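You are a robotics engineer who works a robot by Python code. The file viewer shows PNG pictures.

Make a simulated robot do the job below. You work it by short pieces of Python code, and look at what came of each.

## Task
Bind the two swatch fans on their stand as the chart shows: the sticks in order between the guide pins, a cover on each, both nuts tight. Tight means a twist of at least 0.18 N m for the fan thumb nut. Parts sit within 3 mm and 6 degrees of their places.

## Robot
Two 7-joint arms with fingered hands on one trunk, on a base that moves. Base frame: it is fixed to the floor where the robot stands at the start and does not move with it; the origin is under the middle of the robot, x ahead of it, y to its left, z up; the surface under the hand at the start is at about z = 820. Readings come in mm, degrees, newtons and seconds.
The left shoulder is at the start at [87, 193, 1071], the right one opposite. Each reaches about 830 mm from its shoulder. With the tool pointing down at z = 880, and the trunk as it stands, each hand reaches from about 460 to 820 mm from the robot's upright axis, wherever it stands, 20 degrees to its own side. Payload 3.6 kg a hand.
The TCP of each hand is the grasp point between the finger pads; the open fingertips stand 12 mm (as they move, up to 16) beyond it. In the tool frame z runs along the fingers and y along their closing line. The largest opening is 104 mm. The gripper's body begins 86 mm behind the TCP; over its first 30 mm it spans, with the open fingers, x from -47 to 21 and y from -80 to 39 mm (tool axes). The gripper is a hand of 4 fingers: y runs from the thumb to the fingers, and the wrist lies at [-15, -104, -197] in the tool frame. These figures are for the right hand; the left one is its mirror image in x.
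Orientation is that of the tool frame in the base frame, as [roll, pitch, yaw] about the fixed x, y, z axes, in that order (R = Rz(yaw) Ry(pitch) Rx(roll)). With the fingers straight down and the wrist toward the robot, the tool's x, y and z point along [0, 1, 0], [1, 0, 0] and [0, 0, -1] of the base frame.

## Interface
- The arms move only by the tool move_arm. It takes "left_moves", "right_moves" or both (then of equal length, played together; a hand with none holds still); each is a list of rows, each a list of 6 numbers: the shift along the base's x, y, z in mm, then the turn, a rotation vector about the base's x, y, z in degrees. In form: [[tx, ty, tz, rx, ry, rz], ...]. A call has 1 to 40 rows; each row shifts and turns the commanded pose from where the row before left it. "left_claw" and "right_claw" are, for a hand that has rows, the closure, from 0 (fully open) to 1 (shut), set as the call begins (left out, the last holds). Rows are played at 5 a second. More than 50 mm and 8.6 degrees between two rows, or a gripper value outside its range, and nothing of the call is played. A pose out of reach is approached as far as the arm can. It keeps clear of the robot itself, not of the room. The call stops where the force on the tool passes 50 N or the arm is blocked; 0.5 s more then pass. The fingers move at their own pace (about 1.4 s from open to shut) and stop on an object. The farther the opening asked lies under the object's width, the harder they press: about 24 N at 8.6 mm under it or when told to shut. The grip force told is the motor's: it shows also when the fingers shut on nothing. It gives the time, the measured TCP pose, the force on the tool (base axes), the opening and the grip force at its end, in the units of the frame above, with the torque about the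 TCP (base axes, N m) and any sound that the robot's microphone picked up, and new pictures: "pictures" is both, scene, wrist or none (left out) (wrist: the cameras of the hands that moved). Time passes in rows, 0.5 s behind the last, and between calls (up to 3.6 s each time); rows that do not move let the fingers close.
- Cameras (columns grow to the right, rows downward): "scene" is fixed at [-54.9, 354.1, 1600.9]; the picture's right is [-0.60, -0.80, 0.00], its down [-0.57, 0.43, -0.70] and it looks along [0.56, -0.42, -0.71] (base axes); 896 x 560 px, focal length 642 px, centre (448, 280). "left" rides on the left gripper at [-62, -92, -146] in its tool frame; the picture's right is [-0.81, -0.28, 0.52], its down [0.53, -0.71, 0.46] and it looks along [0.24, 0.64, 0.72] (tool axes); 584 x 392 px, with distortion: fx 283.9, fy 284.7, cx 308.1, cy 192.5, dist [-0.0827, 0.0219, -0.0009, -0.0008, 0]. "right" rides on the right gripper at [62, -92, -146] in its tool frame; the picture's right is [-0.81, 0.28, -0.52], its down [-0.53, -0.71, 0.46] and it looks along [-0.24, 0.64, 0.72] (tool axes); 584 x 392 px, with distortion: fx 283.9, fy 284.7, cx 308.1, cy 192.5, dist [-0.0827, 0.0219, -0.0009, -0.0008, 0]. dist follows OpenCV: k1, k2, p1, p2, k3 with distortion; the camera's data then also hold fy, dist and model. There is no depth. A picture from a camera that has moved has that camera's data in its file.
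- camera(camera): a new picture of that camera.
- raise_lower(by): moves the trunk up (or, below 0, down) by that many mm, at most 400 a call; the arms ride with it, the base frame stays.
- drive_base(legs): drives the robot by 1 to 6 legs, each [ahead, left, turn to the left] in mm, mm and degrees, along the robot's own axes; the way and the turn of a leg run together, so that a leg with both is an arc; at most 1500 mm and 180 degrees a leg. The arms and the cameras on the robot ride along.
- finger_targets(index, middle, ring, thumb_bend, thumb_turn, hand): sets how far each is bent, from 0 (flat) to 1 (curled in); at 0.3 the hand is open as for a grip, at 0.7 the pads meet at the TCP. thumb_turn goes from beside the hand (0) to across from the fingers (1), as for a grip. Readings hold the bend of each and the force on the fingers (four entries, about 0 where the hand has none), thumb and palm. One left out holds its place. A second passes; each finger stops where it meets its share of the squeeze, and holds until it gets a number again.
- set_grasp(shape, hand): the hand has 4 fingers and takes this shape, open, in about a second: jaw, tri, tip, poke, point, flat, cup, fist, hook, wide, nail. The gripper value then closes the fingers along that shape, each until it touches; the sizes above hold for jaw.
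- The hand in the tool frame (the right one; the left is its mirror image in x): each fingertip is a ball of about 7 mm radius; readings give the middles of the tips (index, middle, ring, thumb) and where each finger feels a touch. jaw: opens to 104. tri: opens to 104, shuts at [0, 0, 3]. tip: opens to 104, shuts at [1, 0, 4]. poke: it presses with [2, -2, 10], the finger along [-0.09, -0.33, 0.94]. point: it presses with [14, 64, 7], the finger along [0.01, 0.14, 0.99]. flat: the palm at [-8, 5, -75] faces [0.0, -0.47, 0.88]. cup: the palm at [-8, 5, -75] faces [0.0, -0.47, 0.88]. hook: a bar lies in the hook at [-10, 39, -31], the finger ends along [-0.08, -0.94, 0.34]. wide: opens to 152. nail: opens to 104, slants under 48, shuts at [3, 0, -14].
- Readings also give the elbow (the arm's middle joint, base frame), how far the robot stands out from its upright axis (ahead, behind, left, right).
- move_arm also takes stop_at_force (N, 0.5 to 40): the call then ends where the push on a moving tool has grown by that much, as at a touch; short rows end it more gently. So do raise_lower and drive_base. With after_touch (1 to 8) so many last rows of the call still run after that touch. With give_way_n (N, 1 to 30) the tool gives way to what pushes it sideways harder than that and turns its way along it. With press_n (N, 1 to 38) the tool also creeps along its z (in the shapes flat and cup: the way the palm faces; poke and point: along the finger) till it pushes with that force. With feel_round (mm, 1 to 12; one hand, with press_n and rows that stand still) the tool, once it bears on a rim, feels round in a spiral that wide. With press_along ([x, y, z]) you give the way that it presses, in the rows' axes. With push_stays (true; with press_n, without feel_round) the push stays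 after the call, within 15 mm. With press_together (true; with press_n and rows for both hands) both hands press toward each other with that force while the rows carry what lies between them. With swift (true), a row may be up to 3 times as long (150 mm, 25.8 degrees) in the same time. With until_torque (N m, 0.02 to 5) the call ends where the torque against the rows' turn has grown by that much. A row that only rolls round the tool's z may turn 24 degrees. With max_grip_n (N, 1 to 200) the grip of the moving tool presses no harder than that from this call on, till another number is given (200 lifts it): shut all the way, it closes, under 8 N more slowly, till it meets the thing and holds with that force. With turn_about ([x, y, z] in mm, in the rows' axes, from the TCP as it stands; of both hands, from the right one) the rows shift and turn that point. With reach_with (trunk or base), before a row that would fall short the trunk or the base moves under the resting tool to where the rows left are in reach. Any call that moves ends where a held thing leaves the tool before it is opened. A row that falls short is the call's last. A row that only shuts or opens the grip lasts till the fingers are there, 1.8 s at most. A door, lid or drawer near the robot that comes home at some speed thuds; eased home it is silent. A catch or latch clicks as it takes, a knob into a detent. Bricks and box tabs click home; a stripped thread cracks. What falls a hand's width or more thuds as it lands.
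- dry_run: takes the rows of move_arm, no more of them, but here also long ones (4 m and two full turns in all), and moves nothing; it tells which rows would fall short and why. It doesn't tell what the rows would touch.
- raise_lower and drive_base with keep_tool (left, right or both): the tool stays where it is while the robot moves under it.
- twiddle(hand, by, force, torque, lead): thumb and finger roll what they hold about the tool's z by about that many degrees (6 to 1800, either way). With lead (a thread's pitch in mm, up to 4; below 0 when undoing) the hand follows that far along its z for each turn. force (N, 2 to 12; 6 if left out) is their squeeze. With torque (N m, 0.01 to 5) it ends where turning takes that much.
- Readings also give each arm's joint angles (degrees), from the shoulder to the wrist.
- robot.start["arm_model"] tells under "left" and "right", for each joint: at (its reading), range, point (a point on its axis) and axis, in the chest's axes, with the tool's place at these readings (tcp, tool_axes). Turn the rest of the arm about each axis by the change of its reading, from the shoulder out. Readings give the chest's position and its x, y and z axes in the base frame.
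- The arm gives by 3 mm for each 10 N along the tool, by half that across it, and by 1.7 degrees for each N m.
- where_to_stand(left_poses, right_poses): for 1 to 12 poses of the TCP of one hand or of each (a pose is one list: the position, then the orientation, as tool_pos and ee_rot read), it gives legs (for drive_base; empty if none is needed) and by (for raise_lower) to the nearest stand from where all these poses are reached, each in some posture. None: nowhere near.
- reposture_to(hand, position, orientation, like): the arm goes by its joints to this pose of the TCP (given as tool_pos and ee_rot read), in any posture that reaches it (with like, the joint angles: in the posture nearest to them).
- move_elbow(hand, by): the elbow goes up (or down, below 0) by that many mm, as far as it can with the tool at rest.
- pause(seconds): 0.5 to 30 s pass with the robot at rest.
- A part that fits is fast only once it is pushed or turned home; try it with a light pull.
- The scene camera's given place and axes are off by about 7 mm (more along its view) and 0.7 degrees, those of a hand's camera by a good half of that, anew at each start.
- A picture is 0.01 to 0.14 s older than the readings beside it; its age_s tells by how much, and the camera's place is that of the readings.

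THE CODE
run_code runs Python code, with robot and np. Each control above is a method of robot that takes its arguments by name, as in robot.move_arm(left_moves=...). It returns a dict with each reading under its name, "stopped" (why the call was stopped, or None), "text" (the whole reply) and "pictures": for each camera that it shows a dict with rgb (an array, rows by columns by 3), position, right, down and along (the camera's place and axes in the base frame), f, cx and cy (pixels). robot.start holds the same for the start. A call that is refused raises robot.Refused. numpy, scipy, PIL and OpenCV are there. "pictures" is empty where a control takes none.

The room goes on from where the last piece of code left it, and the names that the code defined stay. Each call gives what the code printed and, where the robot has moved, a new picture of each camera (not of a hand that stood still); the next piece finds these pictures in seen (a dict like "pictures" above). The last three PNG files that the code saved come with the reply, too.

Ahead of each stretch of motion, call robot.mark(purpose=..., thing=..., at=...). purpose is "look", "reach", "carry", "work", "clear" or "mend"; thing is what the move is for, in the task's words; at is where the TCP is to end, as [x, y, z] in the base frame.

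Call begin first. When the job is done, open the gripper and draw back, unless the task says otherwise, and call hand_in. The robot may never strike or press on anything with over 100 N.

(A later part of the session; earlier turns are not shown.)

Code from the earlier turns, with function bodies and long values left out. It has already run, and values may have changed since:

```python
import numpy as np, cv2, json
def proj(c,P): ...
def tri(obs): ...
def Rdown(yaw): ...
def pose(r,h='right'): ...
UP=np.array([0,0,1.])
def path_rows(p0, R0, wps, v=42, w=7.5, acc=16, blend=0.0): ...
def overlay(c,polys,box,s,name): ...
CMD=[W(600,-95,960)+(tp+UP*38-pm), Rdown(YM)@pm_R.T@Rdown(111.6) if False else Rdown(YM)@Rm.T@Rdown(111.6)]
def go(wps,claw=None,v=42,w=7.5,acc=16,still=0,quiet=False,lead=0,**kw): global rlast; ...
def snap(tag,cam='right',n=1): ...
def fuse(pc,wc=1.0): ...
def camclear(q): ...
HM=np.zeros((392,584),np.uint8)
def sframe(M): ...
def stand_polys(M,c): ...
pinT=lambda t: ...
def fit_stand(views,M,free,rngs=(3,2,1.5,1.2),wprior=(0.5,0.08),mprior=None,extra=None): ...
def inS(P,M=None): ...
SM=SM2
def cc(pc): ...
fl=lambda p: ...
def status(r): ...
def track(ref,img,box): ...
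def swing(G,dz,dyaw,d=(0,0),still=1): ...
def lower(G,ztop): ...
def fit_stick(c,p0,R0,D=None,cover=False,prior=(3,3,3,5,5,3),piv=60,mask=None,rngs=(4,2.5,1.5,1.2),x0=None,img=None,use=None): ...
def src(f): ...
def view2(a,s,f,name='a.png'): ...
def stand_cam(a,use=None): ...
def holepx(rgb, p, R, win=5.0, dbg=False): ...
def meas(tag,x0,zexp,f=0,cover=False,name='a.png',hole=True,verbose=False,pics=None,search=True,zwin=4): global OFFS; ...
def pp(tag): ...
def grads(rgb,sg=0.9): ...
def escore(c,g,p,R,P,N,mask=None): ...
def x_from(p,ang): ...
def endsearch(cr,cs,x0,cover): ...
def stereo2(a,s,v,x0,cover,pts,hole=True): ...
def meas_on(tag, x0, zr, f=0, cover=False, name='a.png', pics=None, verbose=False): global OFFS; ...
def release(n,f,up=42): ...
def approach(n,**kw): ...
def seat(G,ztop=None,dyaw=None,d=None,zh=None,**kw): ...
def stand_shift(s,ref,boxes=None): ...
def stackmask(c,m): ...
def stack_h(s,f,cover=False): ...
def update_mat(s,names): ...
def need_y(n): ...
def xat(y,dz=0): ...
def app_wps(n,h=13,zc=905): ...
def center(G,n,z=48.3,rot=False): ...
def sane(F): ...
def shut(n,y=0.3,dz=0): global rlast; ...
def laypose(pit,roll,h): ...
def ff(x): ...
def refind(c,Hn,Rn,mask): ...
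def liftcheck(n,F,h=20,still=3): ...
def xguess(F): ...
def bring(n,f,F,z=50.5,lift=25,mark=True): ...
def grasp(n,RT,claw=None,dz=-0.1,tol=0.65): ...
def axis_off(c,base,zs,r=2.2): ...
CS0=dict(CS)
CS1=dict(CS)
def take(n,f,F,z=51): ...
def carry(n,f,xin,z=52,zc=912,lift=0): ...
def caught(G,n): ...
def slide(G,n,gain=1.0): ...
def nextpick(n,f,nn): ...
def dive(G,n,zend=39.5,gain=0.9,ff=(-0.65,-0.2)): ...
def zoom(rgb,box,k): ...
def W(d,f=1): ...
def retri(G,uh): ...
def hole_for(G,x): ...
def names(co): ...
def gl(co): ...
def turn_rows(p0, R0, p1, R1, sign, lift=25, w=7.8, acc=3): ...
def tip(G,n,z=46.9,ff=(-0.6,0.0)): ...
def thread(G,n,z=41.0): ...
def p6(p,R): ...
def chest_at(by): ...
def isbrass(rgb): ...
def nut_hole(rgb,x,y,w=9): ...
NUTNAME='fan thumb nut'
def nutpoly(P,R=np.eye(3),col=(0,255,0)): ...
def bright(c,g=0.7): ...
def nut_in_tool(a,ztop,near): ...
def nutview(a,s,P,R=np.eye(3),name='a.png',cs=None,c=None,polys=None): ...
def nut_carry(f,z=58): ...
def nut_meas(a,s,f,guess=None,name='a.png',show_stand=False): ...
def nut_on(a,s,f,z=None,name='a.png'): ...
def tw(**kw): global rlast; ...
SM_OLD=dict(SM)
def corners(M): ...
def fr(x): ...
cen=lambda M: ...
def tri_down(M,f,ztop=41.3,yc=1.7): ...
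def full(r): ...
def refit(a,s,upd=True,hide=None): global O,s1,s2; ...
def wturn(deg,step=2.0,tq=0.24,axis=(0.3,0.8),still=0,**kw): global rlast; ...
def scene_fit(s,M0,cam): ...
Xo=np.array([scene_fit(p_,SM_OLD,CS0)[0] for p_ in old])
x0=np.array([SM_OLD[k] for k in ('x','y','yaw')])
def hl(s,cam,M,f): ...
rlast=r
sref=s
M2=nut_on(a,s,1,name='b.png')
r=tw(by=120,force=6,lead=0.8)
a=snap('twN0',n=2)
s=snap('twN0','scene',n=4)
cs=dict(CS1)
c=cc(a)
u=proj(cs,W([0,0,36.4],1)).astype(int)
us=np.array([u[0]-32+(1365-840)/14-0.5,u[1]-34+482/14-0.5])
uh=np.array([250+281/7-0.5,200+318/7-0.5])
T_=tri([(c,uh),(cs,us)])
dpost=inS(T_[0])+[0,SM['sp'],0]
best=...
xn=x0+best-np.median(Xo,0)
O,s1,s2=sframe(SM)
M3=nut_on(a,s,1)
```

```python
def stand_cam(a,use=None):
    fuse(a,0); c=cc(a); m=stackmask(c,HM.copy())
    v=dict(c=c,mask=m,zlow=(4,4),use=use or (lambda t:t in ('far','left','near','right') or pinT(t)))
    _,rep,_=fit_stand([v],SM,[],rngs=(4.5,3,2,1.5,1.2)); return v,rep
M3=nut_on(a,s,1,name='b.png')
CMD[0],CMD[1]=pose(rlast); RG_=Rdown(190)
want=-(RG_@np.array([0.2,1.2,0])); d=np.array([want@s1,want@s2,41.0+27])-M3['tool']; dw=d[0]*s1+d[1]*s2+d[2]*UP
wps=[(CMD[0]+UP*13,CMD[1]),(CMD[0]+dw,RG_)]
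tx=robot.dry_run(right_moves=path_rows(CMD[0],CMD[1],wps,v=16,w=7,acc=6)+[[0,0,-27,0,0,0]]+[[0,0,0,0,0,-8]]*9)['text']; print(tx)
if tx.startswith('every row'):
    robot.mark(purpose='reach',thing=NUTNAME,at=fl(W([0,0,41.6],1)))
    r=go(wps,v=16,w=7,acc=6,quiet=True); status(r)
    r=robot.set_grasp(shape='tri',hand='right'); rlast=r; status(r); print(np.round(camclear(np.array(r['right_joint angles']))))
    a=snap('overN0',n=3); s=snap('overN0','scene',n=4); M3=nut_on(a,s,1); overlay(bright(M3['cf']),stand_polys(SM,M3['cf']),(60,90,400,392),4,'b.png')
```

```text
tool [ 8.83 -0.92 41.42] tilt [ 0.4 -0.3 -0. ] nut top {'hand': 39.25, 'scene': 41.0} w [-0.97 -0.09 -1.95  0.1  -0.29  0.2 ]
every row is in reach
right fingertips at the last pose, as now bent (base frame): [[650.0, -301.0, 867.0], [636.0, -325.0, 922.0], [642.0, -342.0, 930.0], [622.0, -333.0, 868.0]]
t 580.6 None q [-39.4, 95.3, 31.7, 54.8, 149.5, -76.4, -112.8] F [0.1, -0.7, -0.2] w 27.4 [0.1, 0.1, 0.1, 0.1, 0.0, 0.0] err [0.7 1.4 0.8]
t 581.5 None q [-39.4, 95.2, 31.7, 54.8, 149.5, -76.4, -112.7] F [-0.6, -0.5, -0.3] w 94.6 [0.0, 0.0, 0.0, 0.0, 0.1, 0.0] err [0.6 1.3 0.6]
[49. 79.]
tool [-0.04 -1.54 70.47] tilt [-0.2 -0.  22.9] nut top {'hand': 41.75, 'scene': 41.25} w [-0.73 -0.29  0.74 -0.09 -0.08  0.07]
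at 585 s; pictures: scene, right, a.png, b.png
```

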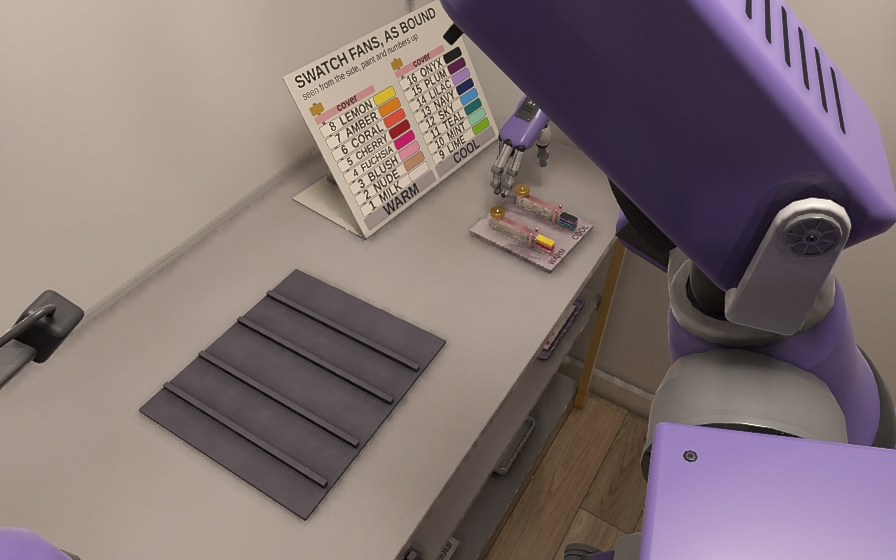

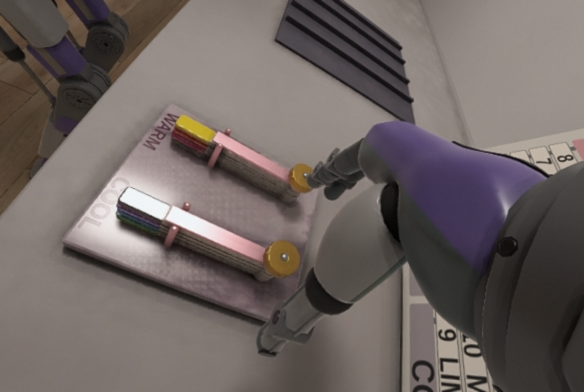

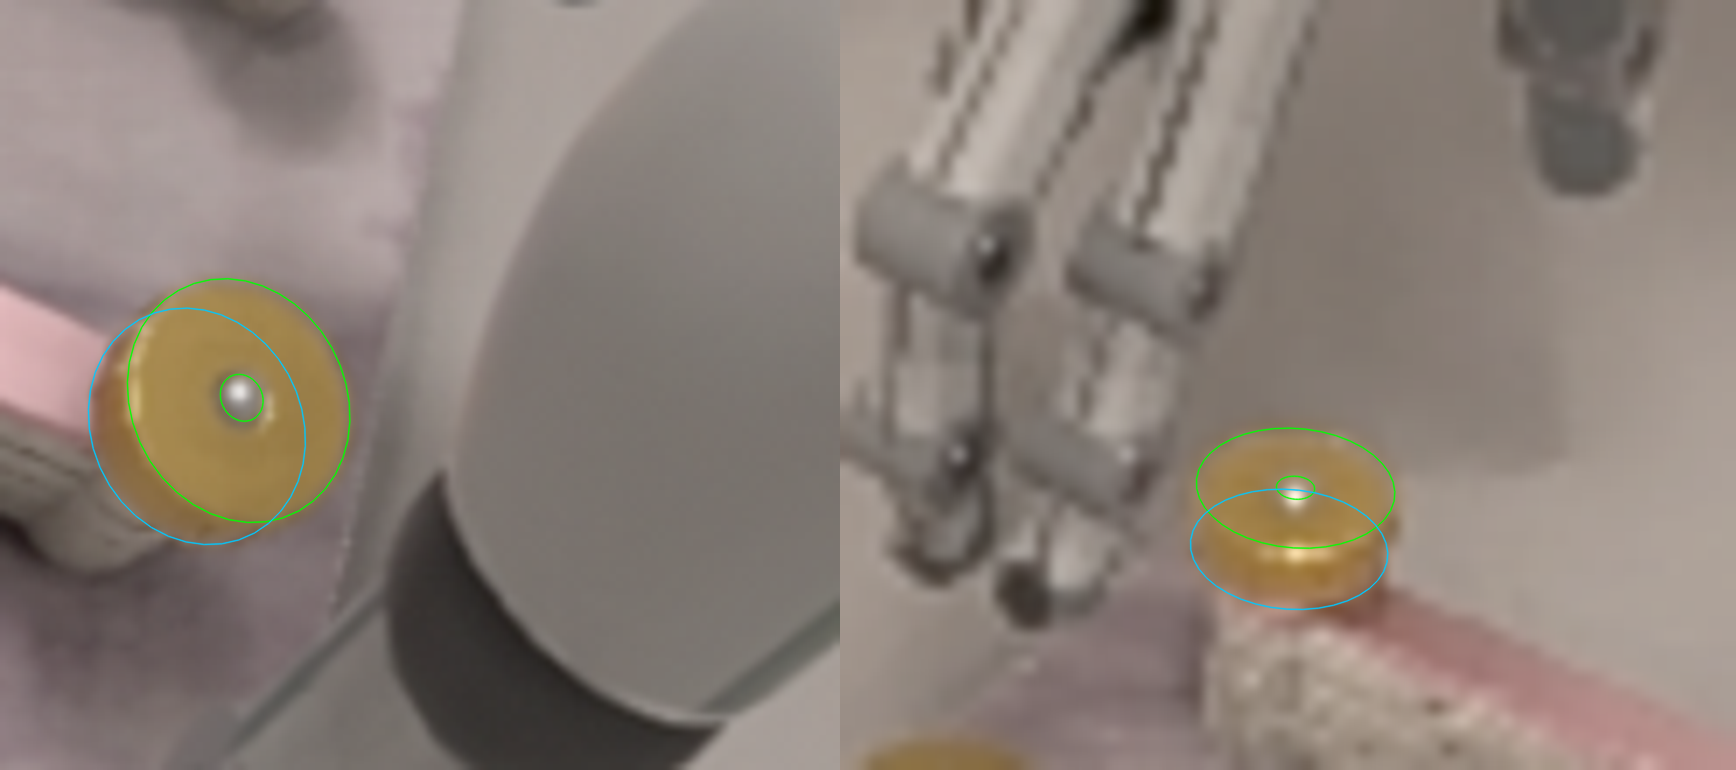

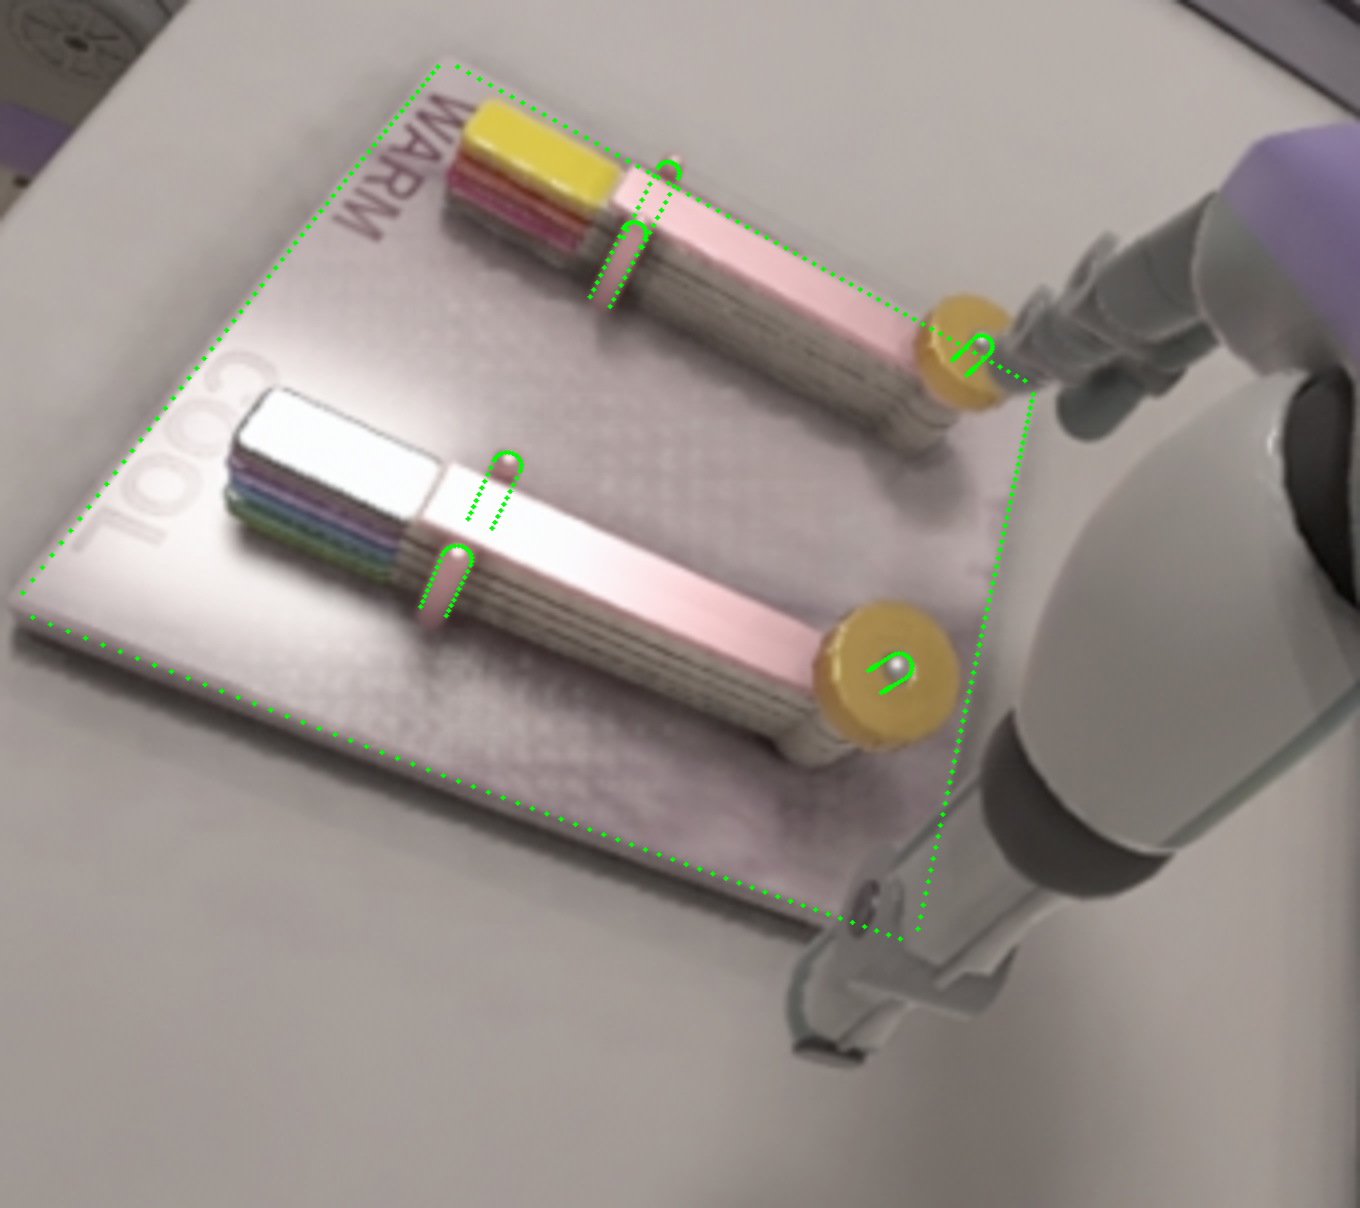

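```python
import inspect
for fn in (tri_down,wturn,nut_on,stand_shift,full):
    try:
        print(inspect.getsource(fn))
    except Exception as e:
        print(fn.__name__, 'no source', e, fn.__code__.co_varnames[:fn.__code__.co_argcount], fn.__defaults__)
print(M3 if not isinstance(M3,dict) else {k:(v if np.size(v)<20 else '...') for k,v in M3.items()})
print(CMD)
a=snap('chk','right',n=2); s=snap('chks','scene',n=2)
```

```text
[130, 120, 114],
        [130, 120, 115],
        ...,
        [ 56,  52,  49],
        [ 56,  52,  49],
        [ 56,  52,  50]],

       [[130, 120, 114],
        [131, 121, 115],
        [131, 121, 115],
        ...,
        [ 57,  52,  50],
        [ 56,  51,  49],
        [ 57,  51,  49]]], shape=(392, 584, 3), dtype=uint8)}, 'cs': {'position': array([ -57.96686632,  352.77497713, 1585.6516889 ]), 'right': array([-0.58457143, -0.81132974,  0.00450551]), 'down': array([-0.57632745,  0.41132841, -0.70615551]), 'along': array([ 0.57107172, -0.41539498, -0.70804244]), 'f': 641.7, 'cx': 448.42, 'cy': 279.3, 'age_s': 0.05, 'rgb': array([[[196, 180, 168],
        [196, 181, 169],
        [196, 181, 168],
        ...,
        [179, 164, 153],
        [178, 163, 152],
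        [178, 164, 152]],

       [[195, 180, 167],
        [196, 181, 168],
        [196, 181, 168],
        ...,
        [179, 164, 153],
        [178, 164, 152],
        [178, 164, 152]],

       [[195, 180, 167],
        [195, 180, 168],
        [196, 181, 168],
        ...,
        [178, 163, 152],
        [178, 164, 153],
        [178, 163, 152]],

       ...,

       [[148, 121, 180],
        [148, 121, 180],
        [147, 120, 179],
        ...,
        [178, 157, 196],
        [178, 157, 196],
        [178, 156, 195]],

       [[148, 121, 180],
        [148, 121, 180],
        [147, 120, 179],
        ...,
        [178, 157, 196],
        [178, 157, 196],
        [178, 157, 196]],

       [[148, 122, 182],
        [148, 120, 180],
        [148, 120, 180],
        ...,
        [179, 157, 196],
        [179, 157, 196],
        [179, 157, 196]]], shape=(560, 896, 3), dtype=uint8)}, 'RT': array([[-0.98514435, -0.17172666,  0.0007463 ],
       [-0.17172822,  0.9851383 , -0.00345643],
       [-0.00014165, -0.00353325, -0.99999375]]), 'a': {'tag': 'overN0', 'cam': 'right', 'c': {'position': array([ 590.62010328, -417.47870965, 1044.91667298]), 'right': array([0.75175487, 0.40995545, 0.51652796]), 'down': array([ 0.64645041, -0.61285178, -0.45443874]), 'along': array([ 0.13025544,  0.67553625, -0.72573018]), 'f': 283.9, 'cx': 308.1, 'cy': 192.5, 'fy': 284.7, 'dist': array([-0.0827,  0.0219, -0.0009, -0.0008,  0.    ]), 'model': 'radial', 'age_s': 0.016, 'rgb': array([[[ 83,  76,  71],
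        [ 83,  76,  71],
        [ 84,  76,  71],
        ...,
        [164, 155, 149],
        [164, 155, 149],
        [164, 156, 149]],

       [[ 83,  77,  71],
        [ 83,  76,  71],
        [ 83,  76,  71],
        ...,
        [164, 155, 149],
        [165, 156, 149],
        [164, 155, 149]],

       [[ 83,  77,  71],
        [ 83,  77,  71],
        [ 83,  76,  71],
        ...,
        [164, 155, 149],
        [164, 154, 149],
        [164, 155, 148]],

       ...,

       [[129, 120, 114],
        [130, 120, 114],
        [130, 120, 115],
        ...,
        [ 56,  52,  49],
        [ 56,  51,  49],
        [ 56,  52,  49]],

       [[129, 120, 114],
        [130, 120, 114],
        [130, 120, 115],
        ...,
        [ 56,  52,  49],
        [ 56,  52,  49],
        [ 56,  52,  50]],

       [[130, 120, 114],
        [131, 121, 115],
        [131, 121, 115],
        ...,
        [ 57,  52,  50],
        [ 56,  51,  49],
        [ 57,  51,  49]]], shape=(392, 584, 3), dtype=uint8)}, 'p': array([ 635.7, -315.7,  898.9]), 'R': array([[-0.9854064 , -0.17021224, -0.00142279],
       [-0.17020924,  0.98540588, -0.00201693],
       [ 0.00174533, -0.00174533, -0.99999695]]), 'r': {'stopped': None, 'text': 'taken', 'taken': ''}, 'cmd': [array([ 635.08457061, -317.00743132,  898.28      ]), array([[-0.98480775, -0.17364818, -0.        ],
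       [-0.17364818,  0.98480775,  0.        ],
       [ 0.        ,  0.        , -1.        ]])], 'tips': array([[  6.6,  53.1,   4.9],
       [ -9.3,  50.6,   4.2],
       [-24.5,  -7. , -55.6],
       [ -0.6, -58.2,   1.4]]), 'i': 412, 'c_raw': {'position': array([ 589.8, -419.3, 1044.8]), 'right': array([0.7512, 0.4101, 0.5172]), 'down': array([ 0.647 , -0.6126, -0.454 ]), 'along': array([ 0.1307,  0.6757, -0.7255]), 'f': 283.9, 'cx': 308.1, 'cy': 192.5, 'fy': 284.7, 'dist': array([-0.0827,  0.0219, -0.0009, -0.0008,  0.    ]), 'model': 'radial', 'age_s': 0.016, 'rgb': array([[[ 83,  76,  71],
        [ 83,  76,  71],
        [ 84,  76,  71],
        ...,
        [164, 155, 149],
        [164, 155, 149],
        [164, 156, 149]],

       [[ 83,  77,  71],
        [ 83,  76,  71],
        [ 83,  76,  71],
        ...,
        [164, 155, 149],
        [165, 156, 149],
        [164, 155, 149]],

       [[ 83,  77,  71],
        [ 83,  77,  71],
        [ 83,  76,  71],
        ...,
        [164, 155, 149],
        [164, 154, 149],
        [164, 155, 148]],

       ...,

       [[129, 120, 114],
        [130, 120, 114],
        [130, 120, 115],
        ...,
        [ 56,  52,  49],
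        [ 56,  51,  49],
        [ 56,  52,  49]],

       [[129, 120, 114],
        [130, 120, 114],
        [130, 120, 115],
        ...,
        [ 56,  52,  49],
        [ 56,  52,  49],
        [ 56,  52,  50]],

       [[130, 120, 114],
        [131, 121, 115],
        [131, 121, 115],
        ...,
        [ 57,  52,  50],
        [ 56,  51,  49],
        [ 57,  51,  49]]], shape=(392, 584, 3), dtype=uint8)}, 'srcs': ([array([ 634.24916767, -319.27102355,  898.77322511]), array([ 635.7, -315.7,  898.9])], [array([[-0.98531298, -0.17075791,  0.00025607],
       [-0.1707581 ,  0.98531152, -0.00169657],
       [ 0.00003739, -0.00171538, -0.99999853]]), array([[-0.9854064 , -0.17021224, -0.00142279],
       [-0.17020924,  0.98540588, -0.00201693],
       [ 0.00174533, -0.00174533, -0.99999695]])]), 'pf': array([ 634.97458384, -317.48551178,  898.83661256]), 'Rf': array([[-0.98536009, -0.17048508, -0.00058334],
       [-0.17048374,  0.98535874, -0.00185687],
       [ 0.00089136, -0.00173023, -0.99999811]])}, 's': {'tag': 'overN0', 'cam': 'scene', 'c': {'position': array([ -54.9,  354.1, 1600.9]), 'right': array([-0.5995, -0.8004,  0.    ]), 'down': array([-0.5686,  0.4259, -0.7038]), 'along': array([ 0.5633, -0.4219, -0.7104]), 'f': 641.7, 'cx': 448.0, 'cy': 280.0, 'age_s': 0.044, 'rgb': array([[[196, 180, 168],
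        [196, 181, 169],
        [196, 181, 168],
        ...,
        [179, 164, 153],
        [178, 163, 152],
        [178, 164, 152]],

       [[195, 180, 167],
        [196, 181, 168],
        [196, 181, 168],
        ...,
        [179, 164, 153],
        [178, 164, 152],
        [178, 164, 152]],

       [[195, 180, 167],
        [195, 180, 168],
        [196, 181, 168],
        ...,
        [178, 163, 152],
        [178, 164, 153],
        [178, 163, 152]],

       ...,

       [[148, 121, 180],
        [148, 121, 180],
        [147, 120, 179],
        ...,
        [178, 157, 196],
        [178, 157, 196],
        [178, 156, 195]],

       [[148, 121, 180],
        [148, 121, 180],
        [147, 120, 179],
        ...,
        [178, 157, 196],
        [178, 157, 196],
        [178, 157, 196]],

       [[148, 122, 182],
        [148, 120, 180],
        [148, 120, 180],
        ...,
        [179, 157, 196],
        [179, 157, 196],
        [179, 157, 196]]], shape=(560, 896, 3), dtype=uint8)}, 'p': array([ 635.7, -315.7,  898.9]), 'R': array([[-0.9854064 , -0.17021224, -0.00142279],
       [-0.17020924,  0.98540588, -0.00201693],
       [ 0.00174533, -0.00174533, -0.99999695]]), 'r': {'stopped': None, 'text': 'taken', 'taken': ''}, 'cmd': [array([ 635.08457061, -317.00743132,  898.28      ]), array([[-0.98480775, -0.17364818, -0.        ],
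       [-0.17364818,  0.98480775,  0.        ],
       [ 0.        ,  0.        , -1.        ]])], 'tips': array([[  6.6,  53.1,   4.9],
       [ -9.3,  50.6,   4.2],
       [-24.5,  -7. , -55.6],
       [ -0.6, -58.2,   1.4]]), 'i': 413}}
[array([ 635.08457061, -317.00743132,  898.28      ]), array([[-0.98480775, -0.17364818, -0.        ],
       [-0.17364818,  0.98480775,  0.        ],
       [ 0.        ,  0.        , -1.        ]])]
at 588 s; pictures: none, as the robot has not moved
```

```python
M4=tri_down(M3,1,ztop=41.2,yc=1.2)
print(M4['tool'],M4['res'])
```

```text
t 592.3 None q [-49.7, 99.3, 30.7, 51.4, 160.3, -73.4, -119.6] F [0.2, 0.4, 0.2] w 37.7 [0.0, 0.0, 0.0, 0.1, 0.0, 0.1] err [-1.5  0.1  0.5]
[[7.6, 25.7, 3.6], [-8.9, 25.6, 2.9], [-24.5, -7.0, -55.6], [0.0, -25.0, 1.4]] None aim [ 0.1 -1.2 41.8]
tool [-0.2  -1.76 41.49] tilt [-0.2  0.  22.9] nut top {'hand': 40.75, 'scene': 41.5} w [-0.31 -0.06  0.47 -0.13 -0.08  0.05]
[-0.2        -1.75641049 41.49      ] {'hand': 40.75, 'scene': 41.5}
at 592 s; pictures: scene, right, a.png
```

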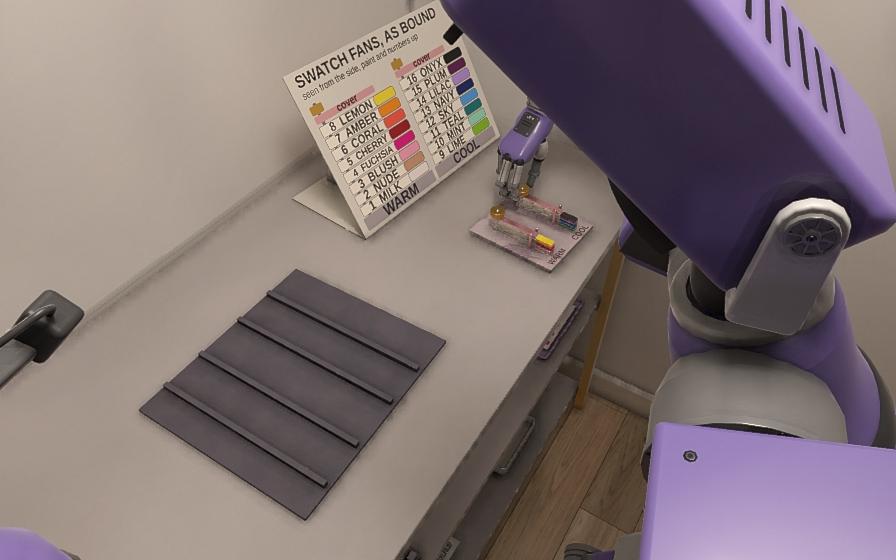

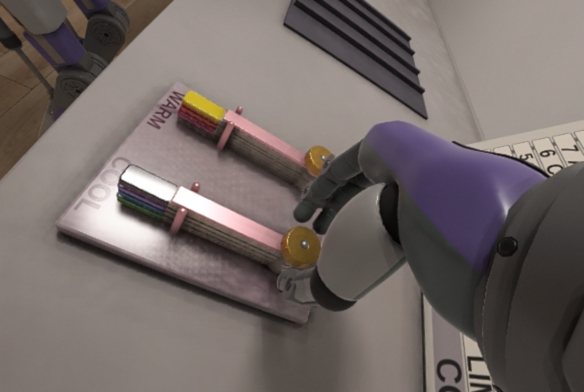

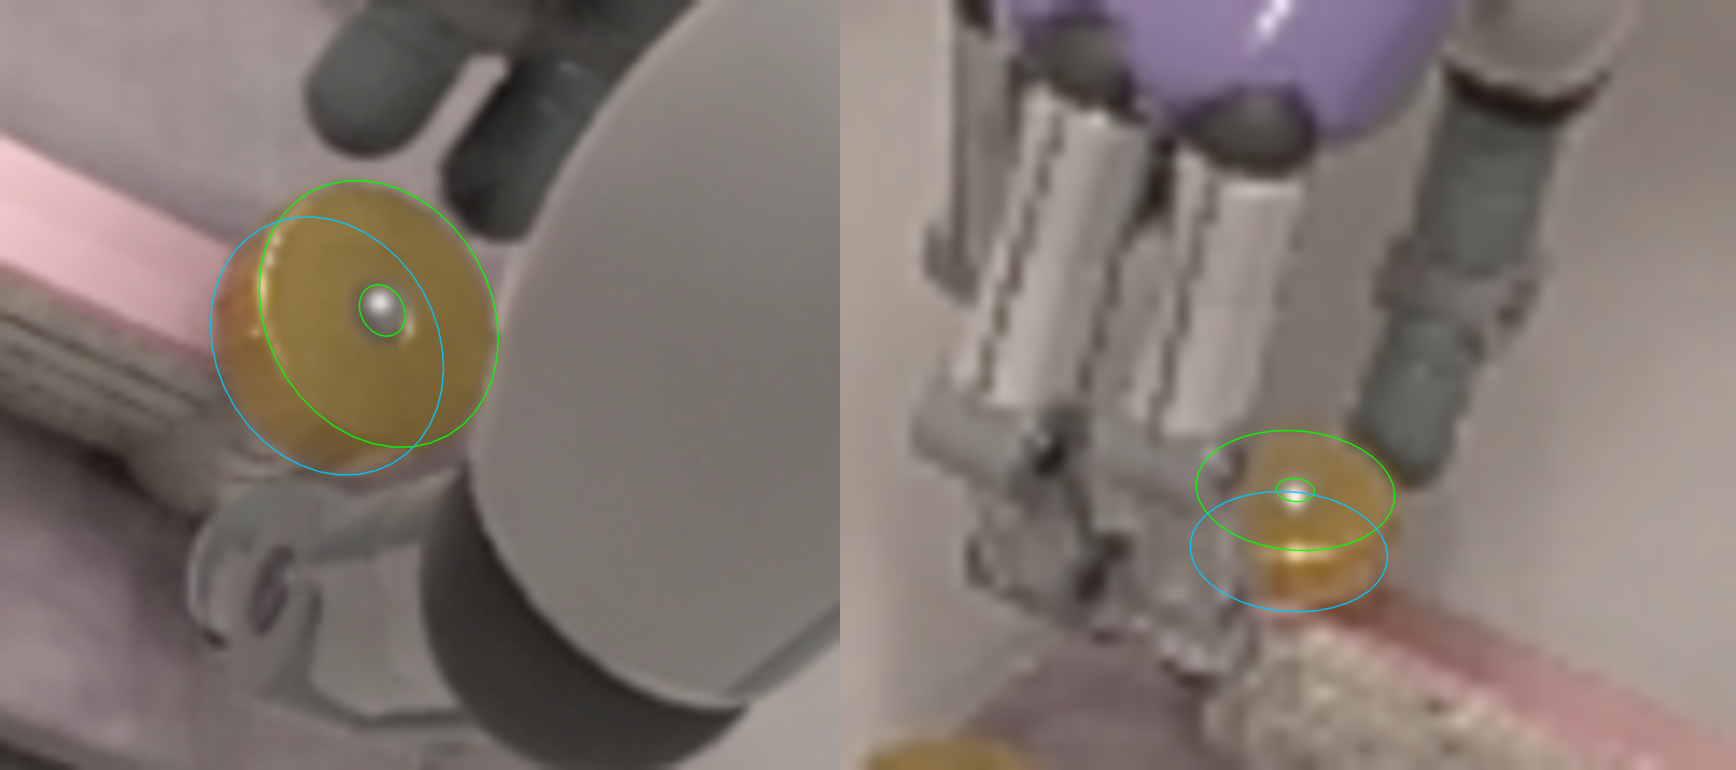

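```python
print('hole px',proj(M4['cf'],W([0,0,41.1],1)[None]))
sref=M4['s']
robot.mark(purpose='work',thing=NUTNAME,at=fl(W([0,0,41.5],1)))
r=robot.move_arm(right_moves=[[0.]*6]*6,right_claw=1.0,max_grip_n=20); rlast=r; full(r)
a=snap('gripN',n=3); s=snap('gripN','scene',n=4)
print(stand_shift(s,sref)); M5=nut_on(a,s,1); print(pose(r)[0]-CMD[0])
```

```text
hole px [[304.12092296 243.85188173]]
t 594.6 None F [1.3, -3.3, -0.6] meanF [0.38, -0.86, -0.02] T [-0.02, 0.01, -0.01] w 18.7 19.7 [7.3, 6.2, 0.1, 0.1, 16.1, 0.1] [-179.9, -0.1, -170.2] 
   [[9.2, 14.7, 3.6], [-10.3, 14.5, 2.9], [-25.2, -6.2, -65.5], [0.7, -17.4, 3.5]] [[6.3, 11.6, 4.3], [-5.3, 10.2, 2.3], None, [0.1, -11.5, 2.7]] []
[('Lcorner', [0.0, -0.0]), ('Ncorner', [0.0, 0.01]), ('Rcorner', [0.0, 0.0]), ('coolpins', [0.0, -0.01]), ('chart', [0.0, -0.0])]
tool [-0.1  -1.82 39.18] tilt [-0.1 -0.  23. ] nut top {'hand': 40.5, 'scene': 40.75} w [-0.92 -0.21 -1.18  0.03 -0.15  0.25]
[-0.18659044 -1.02859696 -0.01      ]
at 595 s; pictures: scene, right, a.png
```

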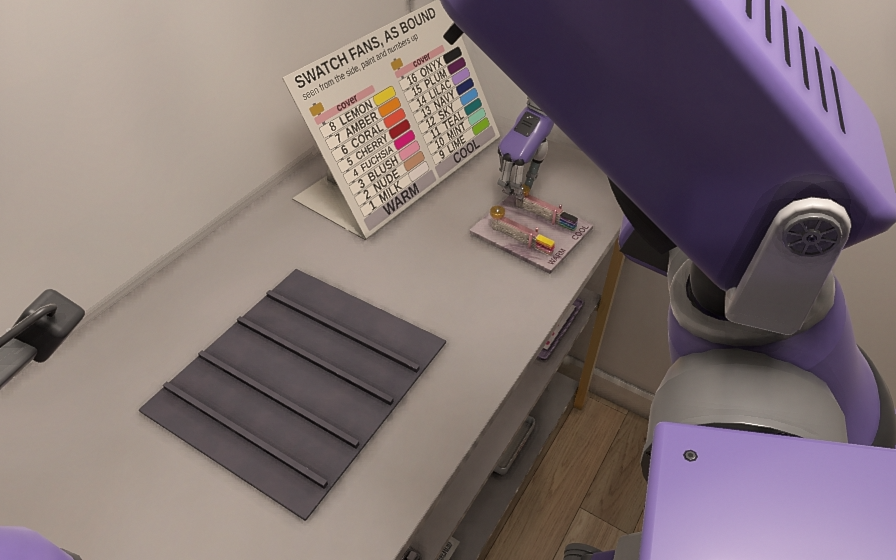

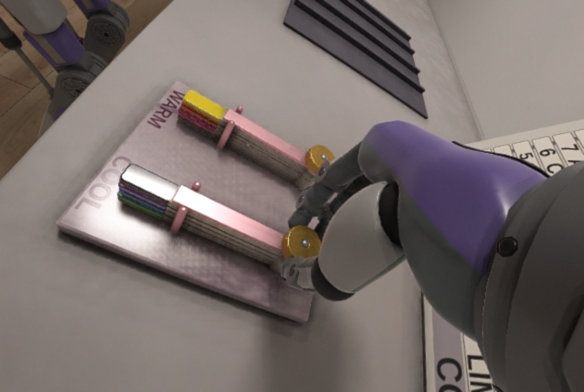

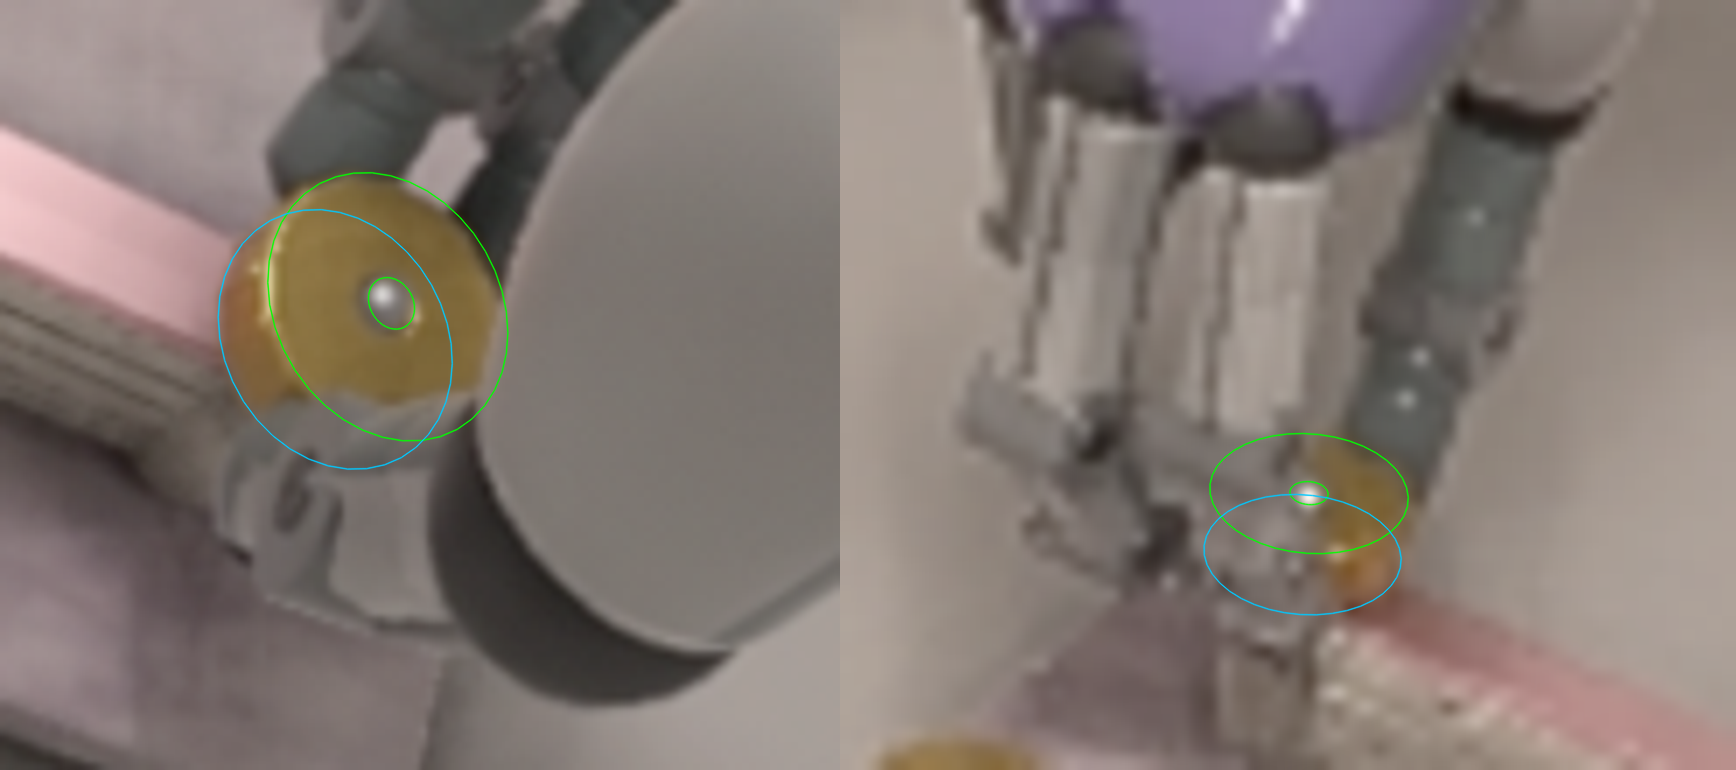

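```python
sref=s
r=wturn(20,step=2,tq=0.24,axis=(0.3,0.9),press_n=5)
a=snap('turnN',n=2); s=snap('turnN','scene',n=4)
print(stand_shift(s,sref)); M5=nut_on(a,s,1)
```

```text
t 597.6 None F [-1.7, -3.7, 5.8] meanF None T [-0.02, 0.06, 0.13] w 16.5 20.0 [12.5, 7.2, 0.0, 0.0, 19.3, 0.0] [-180.0, -0.2, 170.5] 
   [[9.2, 14.7, 3.6], [-10.3, 14.5, 2.9], [-25.3, -3.5, -66.0], [-0.7, -16.7, 3.3]] [[6.1, 12.0, 4.5], [-6.4, 10.0, 2.3], None, [-0.7, -12.8, 3.6]] []
   turned -19.3 [-38.1, 86.5, 34.7, 64.2, 143.2, -61.6, -95.6]
[('Lcorner', [0.01, -0.02]), ('Ncorner', [-0.01, -0.02]), ('Rcorner', [-0.01, -0.01]), ('coolpins', [-0.04, 0.0]), ('chart', [0.0, -0.0])]
tool [-1.59 -2.05 39.96] tilt [0.  0.3 3.6] nut top {'hand': 40.75, 'scene': 41.25} w [-0.25 -0.43  1.5  -0.01  0.12  0.13]
at 598 s; pictures: scene, right, a.png
```

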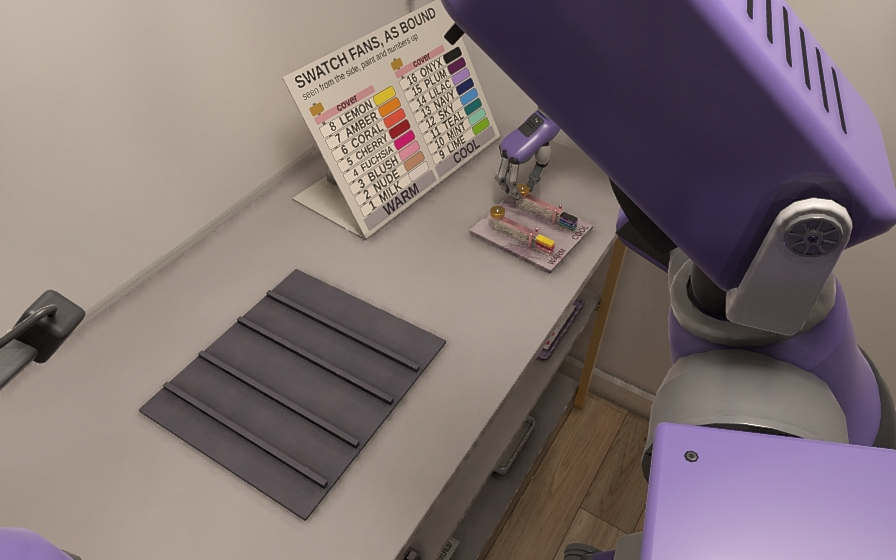

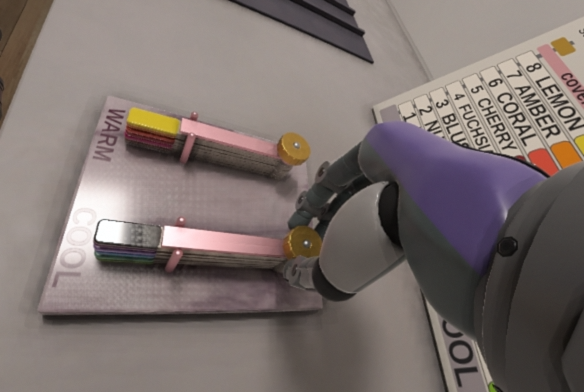

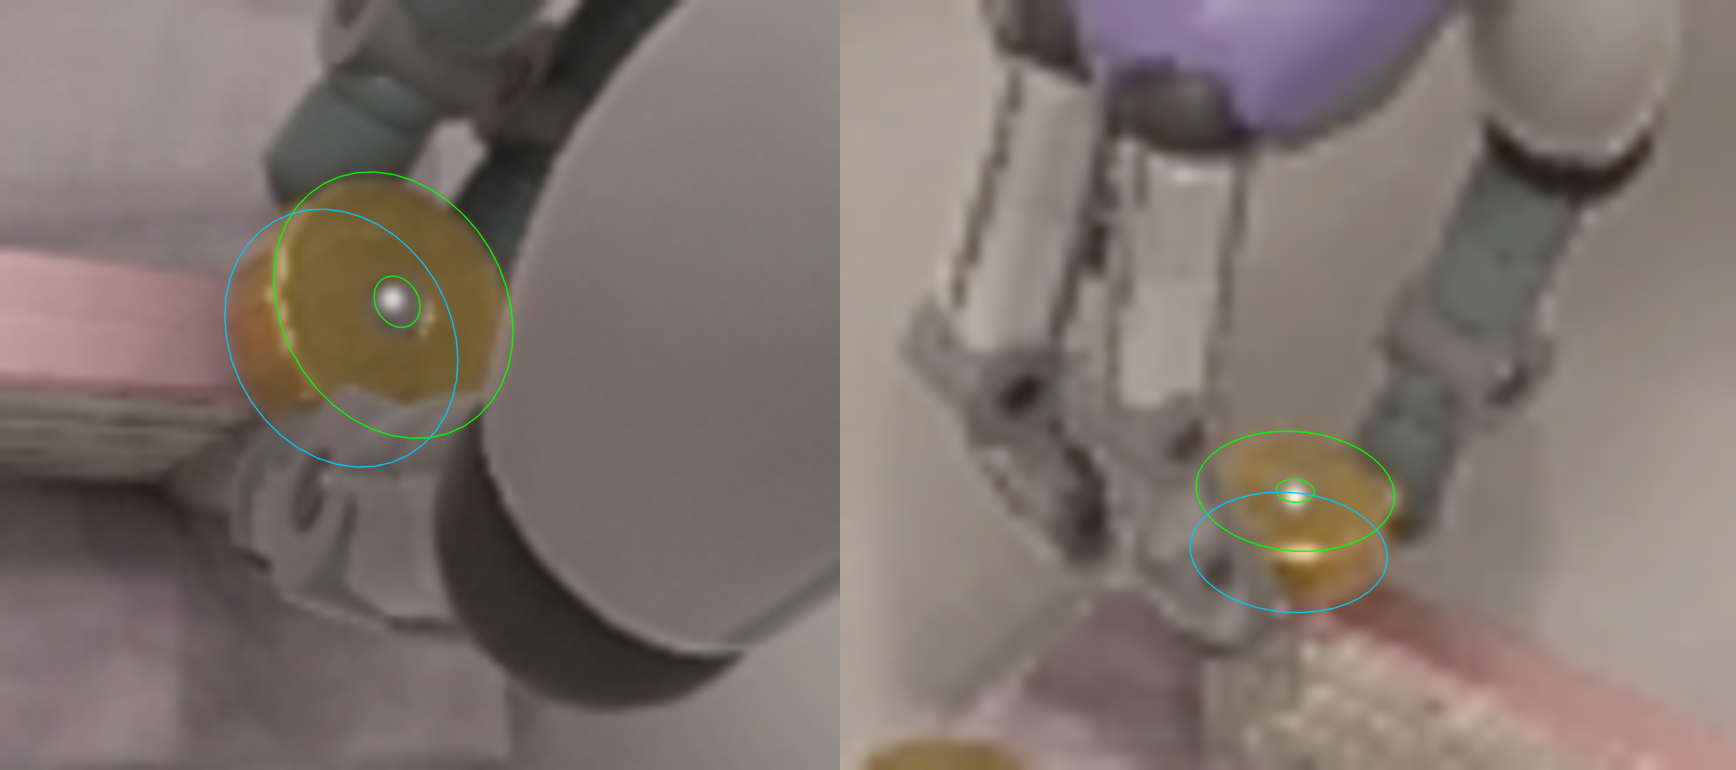

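```python
r=wturn(20,step=2,tq=0.15,axis=(0.3,0.8),press_n=5)
a=snap('turnN',n=2); s=snap('turnN','scene',n=4)
print(stand_shift(s,sref)); M5=nut_on(a,s,1)
```

```text
t 600.1 None F [-1.9, -3.0, 3.6] meanF None T [0.03, 0.02, 0.18] w 17.3 19.9 [13.2, 9.1, 0.0, 0.0, 19.2, 0.1] [180.0, 0.2, 150.3] 
   [[9.2, 14.2, 2.9], [-10.7, 12.1, 3.0], [-25.3, -3.5, -66.0], [-0.4, -16.4, 2.5]] [[6.1, 12.2, 3.3], [-6.9, 10.1, 2.5], None, [-0.4, -12.6, 2.4]] []
   turned -20.2 [-41.3, 75.9, 46.6, 77.5, 125.2, -49.1, -68.3]
[('Lcorner', [-0.0, -0.09]), ('Ncorner', [0.0, 0.0]), ('Rcorner', [-0.02, -0.06]), ('coolpins', [0.01, 0.02]), ('chart', [0.0, -0.01])]
tool [-1.27 -0.12 36.89] tilt [  0.   -0.3 -16.3] nut top {'hand': 39.5, 'scene': 41.25} w [-0.85  0.14 -2.03 -0.   -0.13  0.32]
at 600 s; pictures: scene, right, a.png
```

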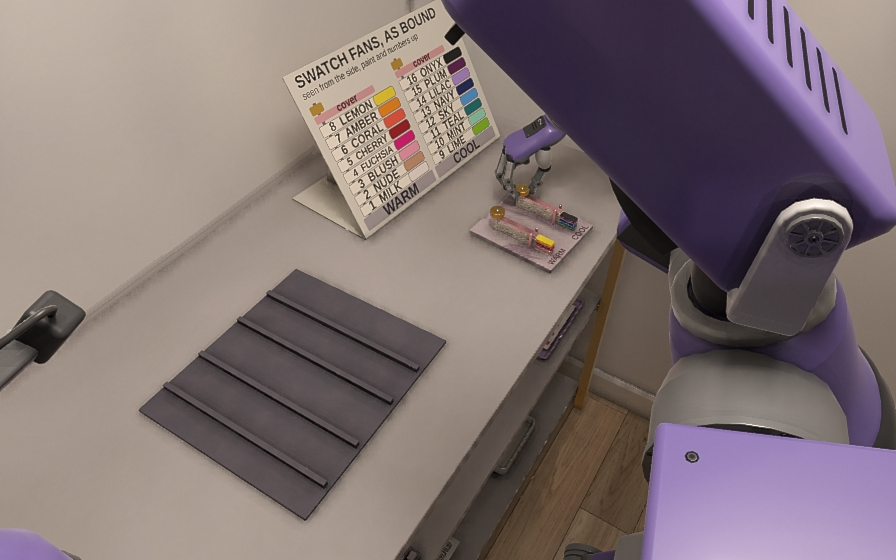

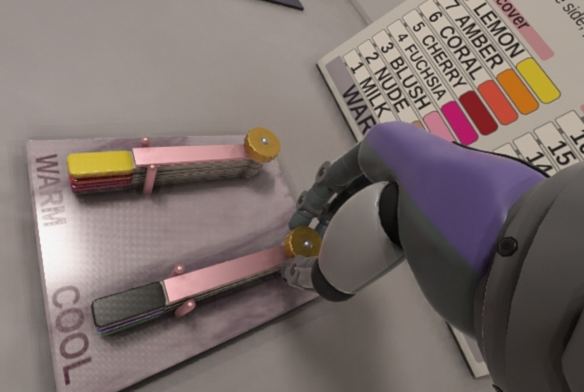

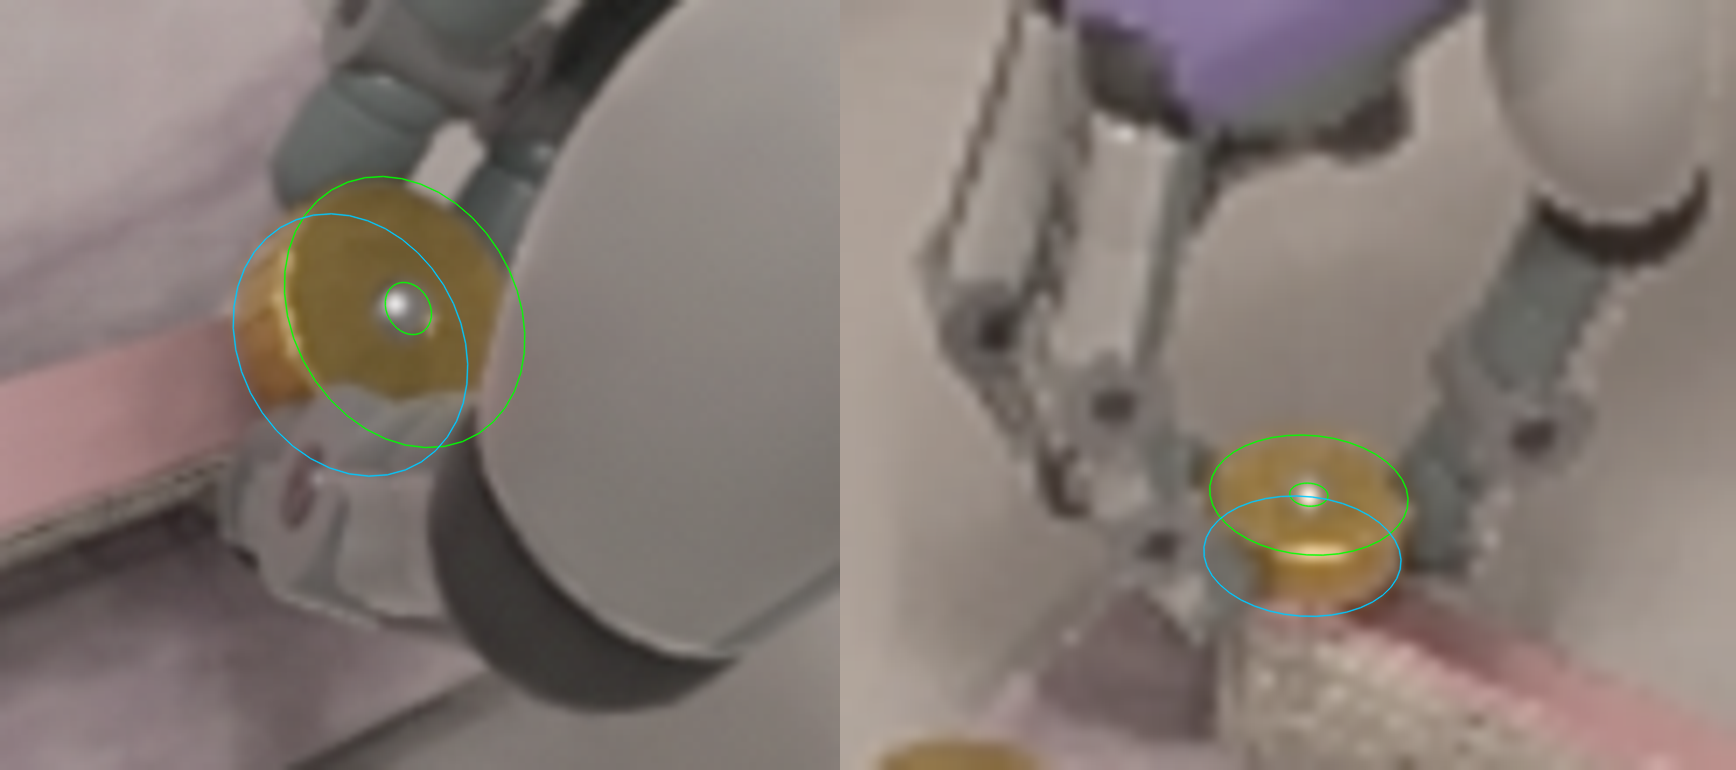

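```python
r=wturn(20,step=2,tq=0.12,axis=(0.3,0.8),press_n=5)
a=snap('turnN',n=2); s=snap('turnN','scene',n=4)
print(stand_shift(s,sref)); M5=nut_on(a,s,1)
```

```text
t 602.5 None F [-0.9, -4.8, 4.6] meanF None T [0.0, 0.02, 0.2] w 17.5 19.9 [11.0, 6.1, 0.0, 0.0, 21.7, 0.1] [179.7, 0.1, 130.3] 
   [[7.2, 14.9, 3.1], [-9.2, 14.1, 3.0], [-25.3, -3.5, -66.0], [-2.9, -16.3, 1.7]] [[6.0, 10.4, 2.5], [-6.8, 8.8, 3.0], None, [-1.1, -11.7, 2.0]] []
   turned -20.0 [-50.0, 71.6, 54.0, 88.5, 108.3, -35.8, -36.9]
[('Lcorner', [-0.01, 0.13]), ('Ncorner', [-0.0, -0.02]), ('Rcorner', [-0.0, -0.04]), ('coolpins', [0.0, -0.13]), ('chart', [0.0, -0.0])]
tool [-1.11 -1.13 36.62] tilt [  0.3  -0.3 -36.7] nut top {'hand': 39.75, 'scene': 41.25} w [-0.31  0.32 -2.09  0.02 -0.16 -0.03]
at 602 s; pictures: scene, right, a.png
```

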